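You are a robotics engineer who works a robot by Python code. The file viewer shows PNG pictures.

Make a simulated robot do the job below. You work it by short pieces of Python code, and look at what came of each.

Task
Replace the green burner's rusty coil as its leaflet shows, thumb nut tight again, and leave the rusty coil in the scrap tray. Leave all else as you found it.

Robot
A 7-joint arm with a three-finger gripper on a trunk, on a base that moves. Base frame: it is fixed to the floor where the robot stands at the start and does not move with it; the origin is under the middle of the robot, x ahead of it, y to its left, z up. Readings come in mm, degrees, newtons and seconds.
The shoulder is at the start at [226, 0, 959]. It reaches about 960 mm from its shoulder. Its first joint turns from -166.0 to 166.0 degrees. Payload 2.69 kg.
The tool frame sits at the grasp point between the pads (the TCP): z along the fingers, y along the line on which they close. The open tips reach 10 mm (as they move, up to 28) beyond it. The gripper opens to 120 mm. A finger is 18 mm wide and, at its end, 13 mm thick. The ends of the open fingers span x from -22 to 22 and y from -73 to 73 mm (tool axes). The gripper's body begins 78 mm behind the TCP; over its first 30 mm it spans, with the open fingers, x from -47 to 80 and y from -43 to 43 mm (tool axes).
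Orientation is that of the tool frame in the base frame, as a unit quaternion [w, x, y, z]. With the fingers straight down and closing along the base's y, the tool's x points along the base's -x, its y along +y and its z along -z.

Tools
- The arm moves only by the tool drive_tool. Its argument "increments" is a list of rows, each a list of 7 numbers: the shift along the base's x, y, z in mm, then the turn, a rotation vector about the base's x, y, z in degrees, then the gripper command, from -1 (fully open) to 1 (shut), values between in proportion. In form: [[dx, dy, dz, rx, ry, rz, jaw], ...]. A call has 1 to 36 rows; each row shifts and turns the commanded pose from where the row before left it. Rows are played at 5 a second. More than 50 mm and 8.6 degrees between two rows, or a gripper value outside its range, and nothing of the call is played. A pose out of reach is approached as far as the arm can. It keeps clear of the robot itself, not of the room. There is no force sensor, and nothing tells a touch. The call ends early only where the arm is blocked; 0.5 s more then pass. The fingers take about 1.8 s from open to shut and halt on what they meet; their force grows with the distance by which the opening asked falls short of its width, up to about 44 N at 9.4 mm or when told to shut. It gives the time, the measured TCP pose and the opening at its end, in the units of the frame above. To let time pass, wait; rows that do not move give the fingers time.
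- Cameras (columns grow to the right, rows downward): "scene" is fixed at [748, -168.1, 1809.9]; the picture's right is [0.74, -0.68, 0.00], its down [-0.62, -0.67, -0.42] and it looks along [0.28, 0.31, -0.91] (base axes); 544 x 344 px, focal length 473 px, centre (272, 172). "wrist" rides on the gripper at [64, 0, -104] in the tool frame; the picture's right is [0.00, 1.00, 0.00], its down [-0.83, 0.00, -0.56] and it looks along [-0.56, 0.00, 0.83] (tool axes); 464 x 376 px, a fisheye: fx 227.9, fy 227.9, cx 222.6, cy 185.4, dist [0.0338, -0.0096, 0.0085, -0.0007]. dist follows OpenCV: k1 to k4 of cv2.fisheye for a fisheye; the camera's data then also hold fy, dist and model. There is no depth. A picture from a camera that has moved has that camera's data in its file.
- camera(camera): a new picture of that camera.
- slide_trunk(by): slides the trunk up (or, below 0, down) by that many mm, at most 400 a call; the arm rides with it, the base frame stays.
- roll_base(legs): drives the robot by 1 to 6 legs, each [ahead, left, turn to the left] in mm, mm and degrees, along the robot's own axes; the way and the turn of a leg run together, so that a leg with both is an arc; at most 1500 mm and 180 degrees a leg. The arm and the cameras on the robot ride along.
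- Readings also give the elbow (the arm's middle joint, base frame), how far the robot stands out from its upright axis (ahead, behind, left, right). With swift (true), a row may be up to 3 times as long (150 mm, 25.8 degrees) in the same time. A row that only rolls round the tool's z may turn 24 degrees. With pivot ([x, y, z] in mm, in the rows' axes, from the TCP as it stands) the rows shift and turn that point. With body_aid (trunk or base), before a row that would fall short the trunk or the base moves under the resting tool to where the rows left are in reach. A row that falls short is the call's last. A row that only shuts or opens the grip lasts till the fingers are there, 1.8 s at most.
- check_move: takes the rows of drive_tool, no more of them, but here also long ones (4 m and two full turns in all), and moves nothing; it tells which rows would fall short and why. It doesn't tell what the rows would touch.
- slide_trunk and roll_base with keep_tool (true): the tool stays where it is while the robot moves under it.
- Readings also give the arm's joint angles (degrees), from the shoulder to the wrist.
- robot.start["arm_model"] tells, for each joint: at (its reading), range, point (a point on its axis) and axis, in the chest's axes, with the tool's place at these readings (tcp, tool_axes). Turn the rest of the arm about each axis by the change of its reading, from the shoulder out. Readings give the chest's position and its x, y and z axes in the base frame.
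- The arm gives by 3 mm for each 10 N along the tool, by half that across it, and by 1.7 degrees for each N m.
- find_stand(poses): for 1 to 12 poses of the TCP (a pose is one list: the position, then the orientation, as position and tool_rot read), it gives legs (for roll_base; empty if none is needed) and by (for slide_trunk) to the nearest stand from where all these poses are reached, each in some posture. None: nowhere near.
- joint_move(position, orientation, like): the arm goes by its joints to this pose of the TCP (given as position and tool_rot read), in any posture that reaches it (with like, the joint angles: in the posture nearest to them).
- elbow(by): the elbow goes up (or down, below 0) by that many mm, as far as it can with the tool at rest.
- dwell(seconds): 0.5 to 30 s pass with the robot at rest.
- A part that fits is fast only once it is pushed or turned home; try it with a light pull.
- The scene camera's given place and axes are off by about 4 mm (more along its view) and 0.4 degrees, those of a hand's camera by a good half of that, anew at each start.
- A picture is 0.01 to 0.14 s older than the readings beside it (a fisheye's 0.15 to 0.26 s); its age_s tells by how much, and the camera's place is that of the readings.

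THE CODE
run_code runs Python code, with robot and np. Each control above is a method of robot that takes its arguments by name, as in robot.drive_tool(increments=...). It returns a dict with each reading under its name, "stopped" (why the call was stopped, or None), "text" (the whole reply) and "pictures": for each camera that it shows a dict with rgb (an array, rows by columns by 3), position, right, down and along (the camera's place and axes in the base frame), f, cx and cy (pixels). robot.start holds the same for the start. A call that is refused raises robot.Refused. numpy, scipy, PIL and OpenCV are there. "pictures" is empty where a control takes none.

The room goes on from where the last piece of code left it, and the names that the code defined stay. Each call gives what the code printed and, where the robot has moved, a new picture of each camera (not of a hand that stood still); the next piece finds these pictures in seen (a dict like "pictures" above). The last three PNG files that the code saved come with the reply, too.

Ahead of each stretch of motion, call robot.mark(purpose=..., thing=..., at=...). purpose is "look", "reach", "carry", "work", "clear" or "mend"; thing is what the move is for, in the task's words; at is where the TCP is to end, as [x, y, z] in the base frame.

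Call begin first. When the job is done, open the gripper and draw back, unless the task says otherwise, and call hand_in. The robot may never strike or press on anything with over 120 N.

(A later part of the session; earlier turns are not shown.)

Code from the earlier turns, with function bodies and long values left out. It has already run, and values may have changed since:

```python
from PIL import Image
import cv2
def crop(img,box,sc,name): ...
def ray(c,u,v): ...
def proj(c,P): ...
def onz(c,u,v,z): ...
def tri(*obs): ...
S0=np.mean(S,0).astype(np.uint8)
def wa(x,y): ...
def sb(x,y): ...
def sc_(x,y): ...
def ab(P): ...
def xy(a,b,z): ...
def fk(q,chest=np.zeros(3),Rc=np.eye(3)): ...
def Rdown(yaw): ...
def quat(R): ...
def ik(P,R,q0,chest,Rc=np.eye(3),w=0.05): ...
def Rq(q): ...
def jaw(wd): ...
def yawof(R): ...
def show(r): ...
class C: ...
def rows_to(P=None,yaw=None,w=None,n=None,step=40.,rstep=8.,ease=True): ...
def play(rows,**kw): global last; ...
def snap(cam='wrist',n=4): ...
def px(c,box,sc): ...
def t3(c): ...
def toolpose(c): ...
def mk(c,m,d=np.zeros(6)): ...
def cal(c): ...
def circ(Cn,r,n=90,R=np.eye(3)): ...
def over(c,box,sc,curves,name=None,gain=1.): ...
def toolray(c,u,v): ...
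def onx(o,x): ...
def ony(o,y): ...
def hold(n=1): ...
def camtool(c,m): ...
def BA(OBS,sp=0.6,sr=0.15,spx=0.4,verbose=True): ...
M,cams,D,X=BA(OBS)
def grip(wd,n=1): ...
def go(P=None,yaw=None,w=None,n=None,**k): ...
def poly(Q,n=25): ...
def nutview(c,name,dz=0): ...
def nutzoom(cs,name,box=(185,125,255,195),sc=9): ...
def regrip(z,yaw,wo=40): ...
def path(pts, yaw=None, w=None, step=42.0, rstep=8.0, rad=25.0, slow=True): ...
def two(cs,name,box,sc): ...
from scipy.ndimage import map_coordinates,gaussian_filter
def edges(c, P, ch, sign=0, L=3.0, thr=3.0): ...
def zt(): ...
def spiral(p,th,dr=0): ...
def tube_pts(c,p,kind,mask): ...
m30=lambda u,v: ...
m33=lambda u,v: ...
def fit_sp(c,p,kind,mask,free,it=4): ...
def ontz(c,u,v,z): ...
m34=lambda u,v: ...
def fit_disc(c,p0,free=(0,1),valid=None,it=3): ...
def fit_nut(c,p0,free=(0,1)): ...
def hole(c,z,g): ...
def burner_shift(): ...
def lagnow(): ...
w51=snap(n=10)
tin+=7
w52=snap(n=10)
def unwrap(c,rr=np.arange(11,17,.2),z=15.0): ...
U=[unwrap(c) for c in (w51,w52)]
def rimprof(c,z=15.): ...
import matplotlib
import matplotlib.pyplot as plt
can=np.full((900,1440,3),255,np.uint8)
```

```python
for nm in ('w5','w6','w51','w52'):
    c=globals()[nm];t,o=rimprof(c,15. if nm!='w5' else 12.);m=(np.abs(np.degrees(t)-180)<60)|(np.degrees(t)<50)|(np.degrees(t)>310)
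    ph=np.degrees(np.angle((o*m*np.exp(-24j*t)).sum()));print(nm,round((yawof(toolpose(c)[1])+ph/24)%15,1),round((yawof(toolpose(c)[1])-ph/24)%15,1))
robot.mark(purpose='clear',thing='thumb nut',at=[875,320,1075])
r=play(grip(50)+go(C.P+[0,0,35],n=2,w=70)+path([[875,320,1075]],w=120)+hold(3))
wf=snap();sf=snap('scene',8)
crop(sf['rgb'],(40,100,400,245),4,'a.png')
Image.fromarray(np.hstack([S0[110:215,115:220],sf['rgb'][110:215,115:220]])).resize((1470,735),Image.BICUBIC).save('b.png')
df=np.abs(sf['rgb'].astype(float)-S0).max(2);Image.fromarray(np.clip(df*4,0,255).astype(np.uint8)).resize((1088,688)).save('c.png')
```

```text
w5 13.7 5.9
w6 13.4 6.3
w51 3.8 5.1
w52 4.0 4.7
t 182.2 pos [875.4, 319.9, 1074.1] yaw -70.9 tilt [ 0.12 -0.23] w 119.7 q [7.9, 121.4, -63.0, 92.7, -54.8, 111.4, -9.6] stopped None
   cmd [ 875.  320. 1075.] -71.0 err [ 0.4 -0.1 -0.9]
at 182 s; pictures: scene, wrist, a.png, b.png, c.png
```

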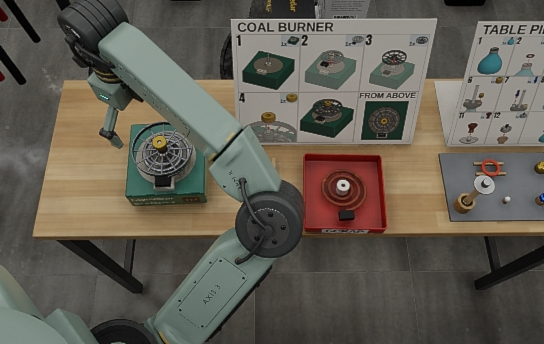

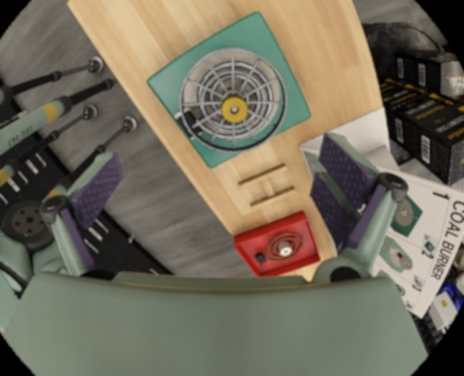

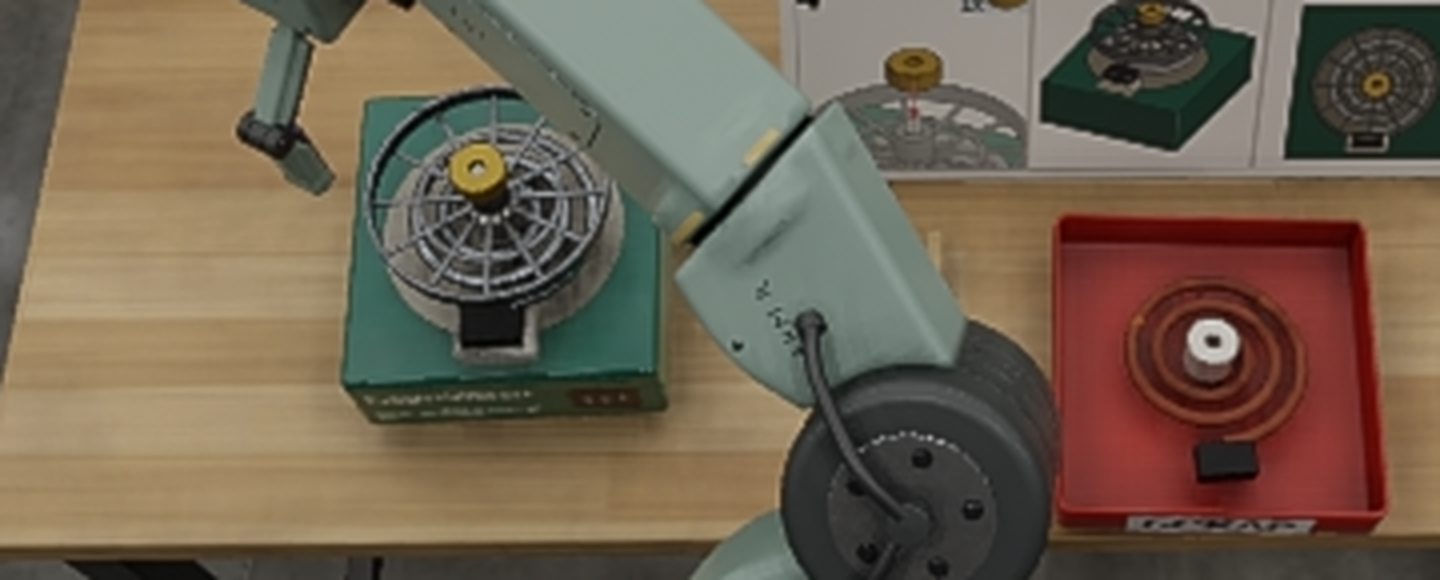

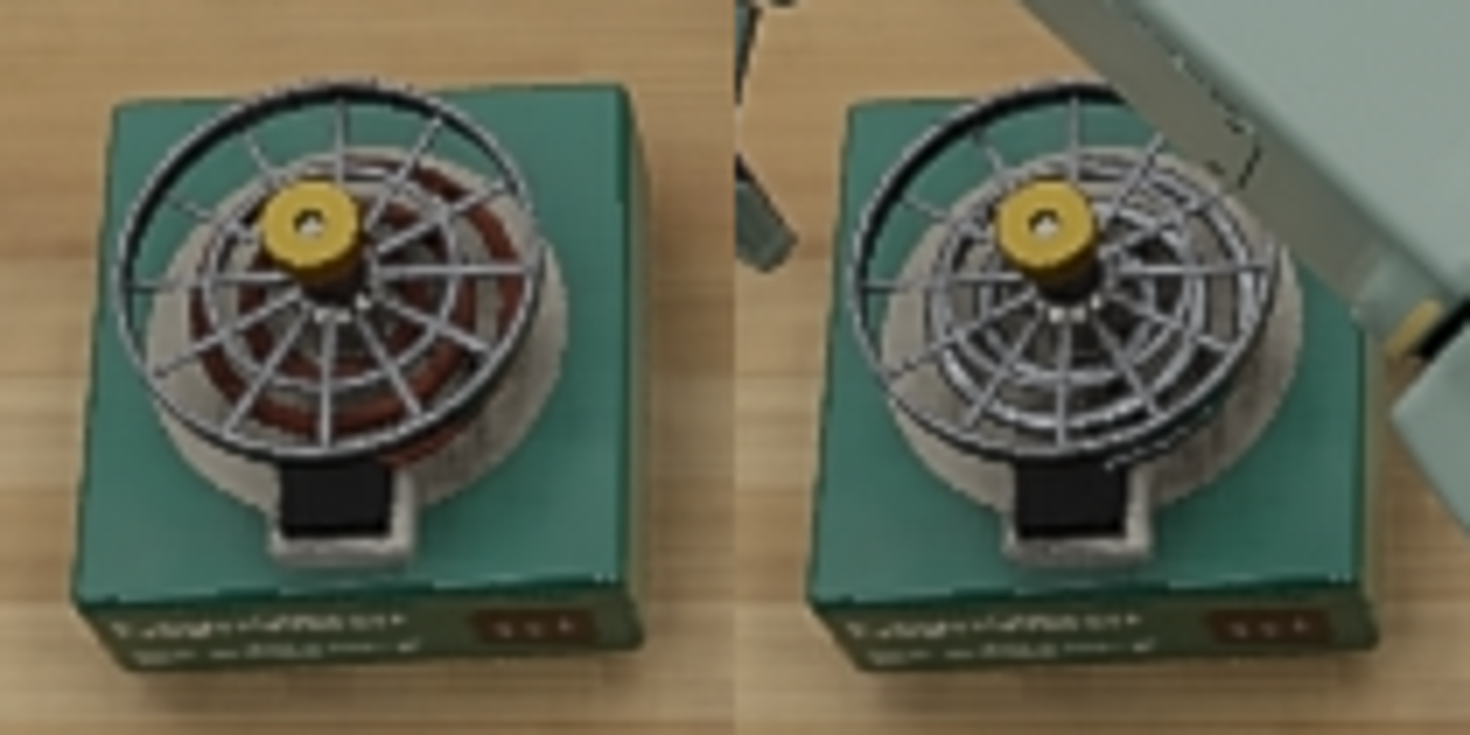

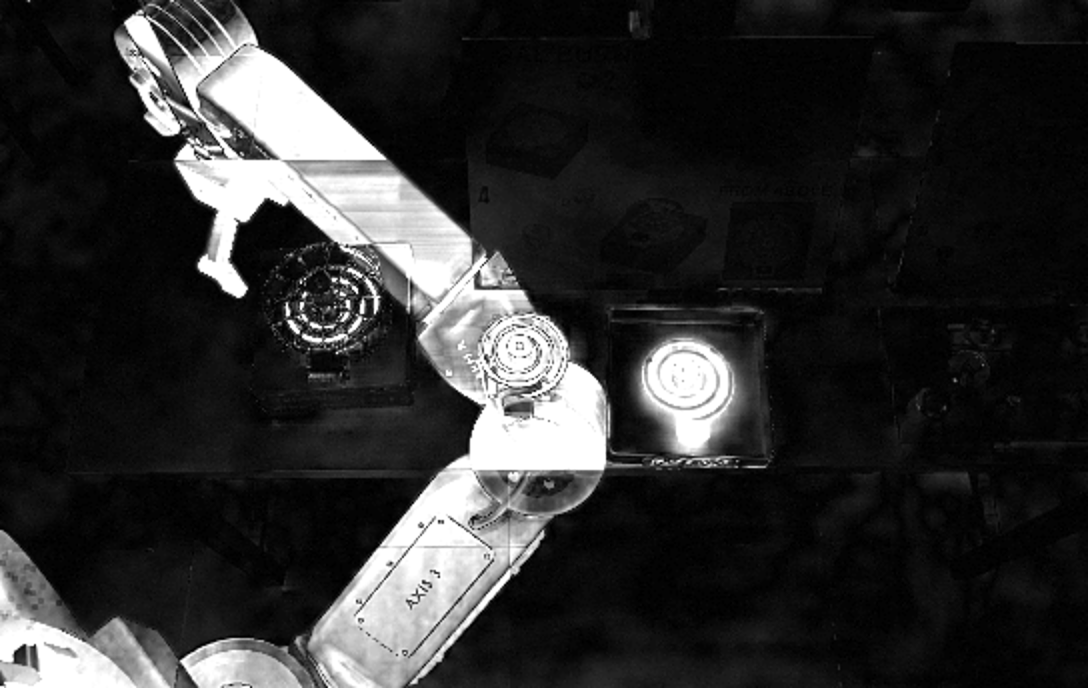

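Request:
hand_in()

```text
Handed in.
```

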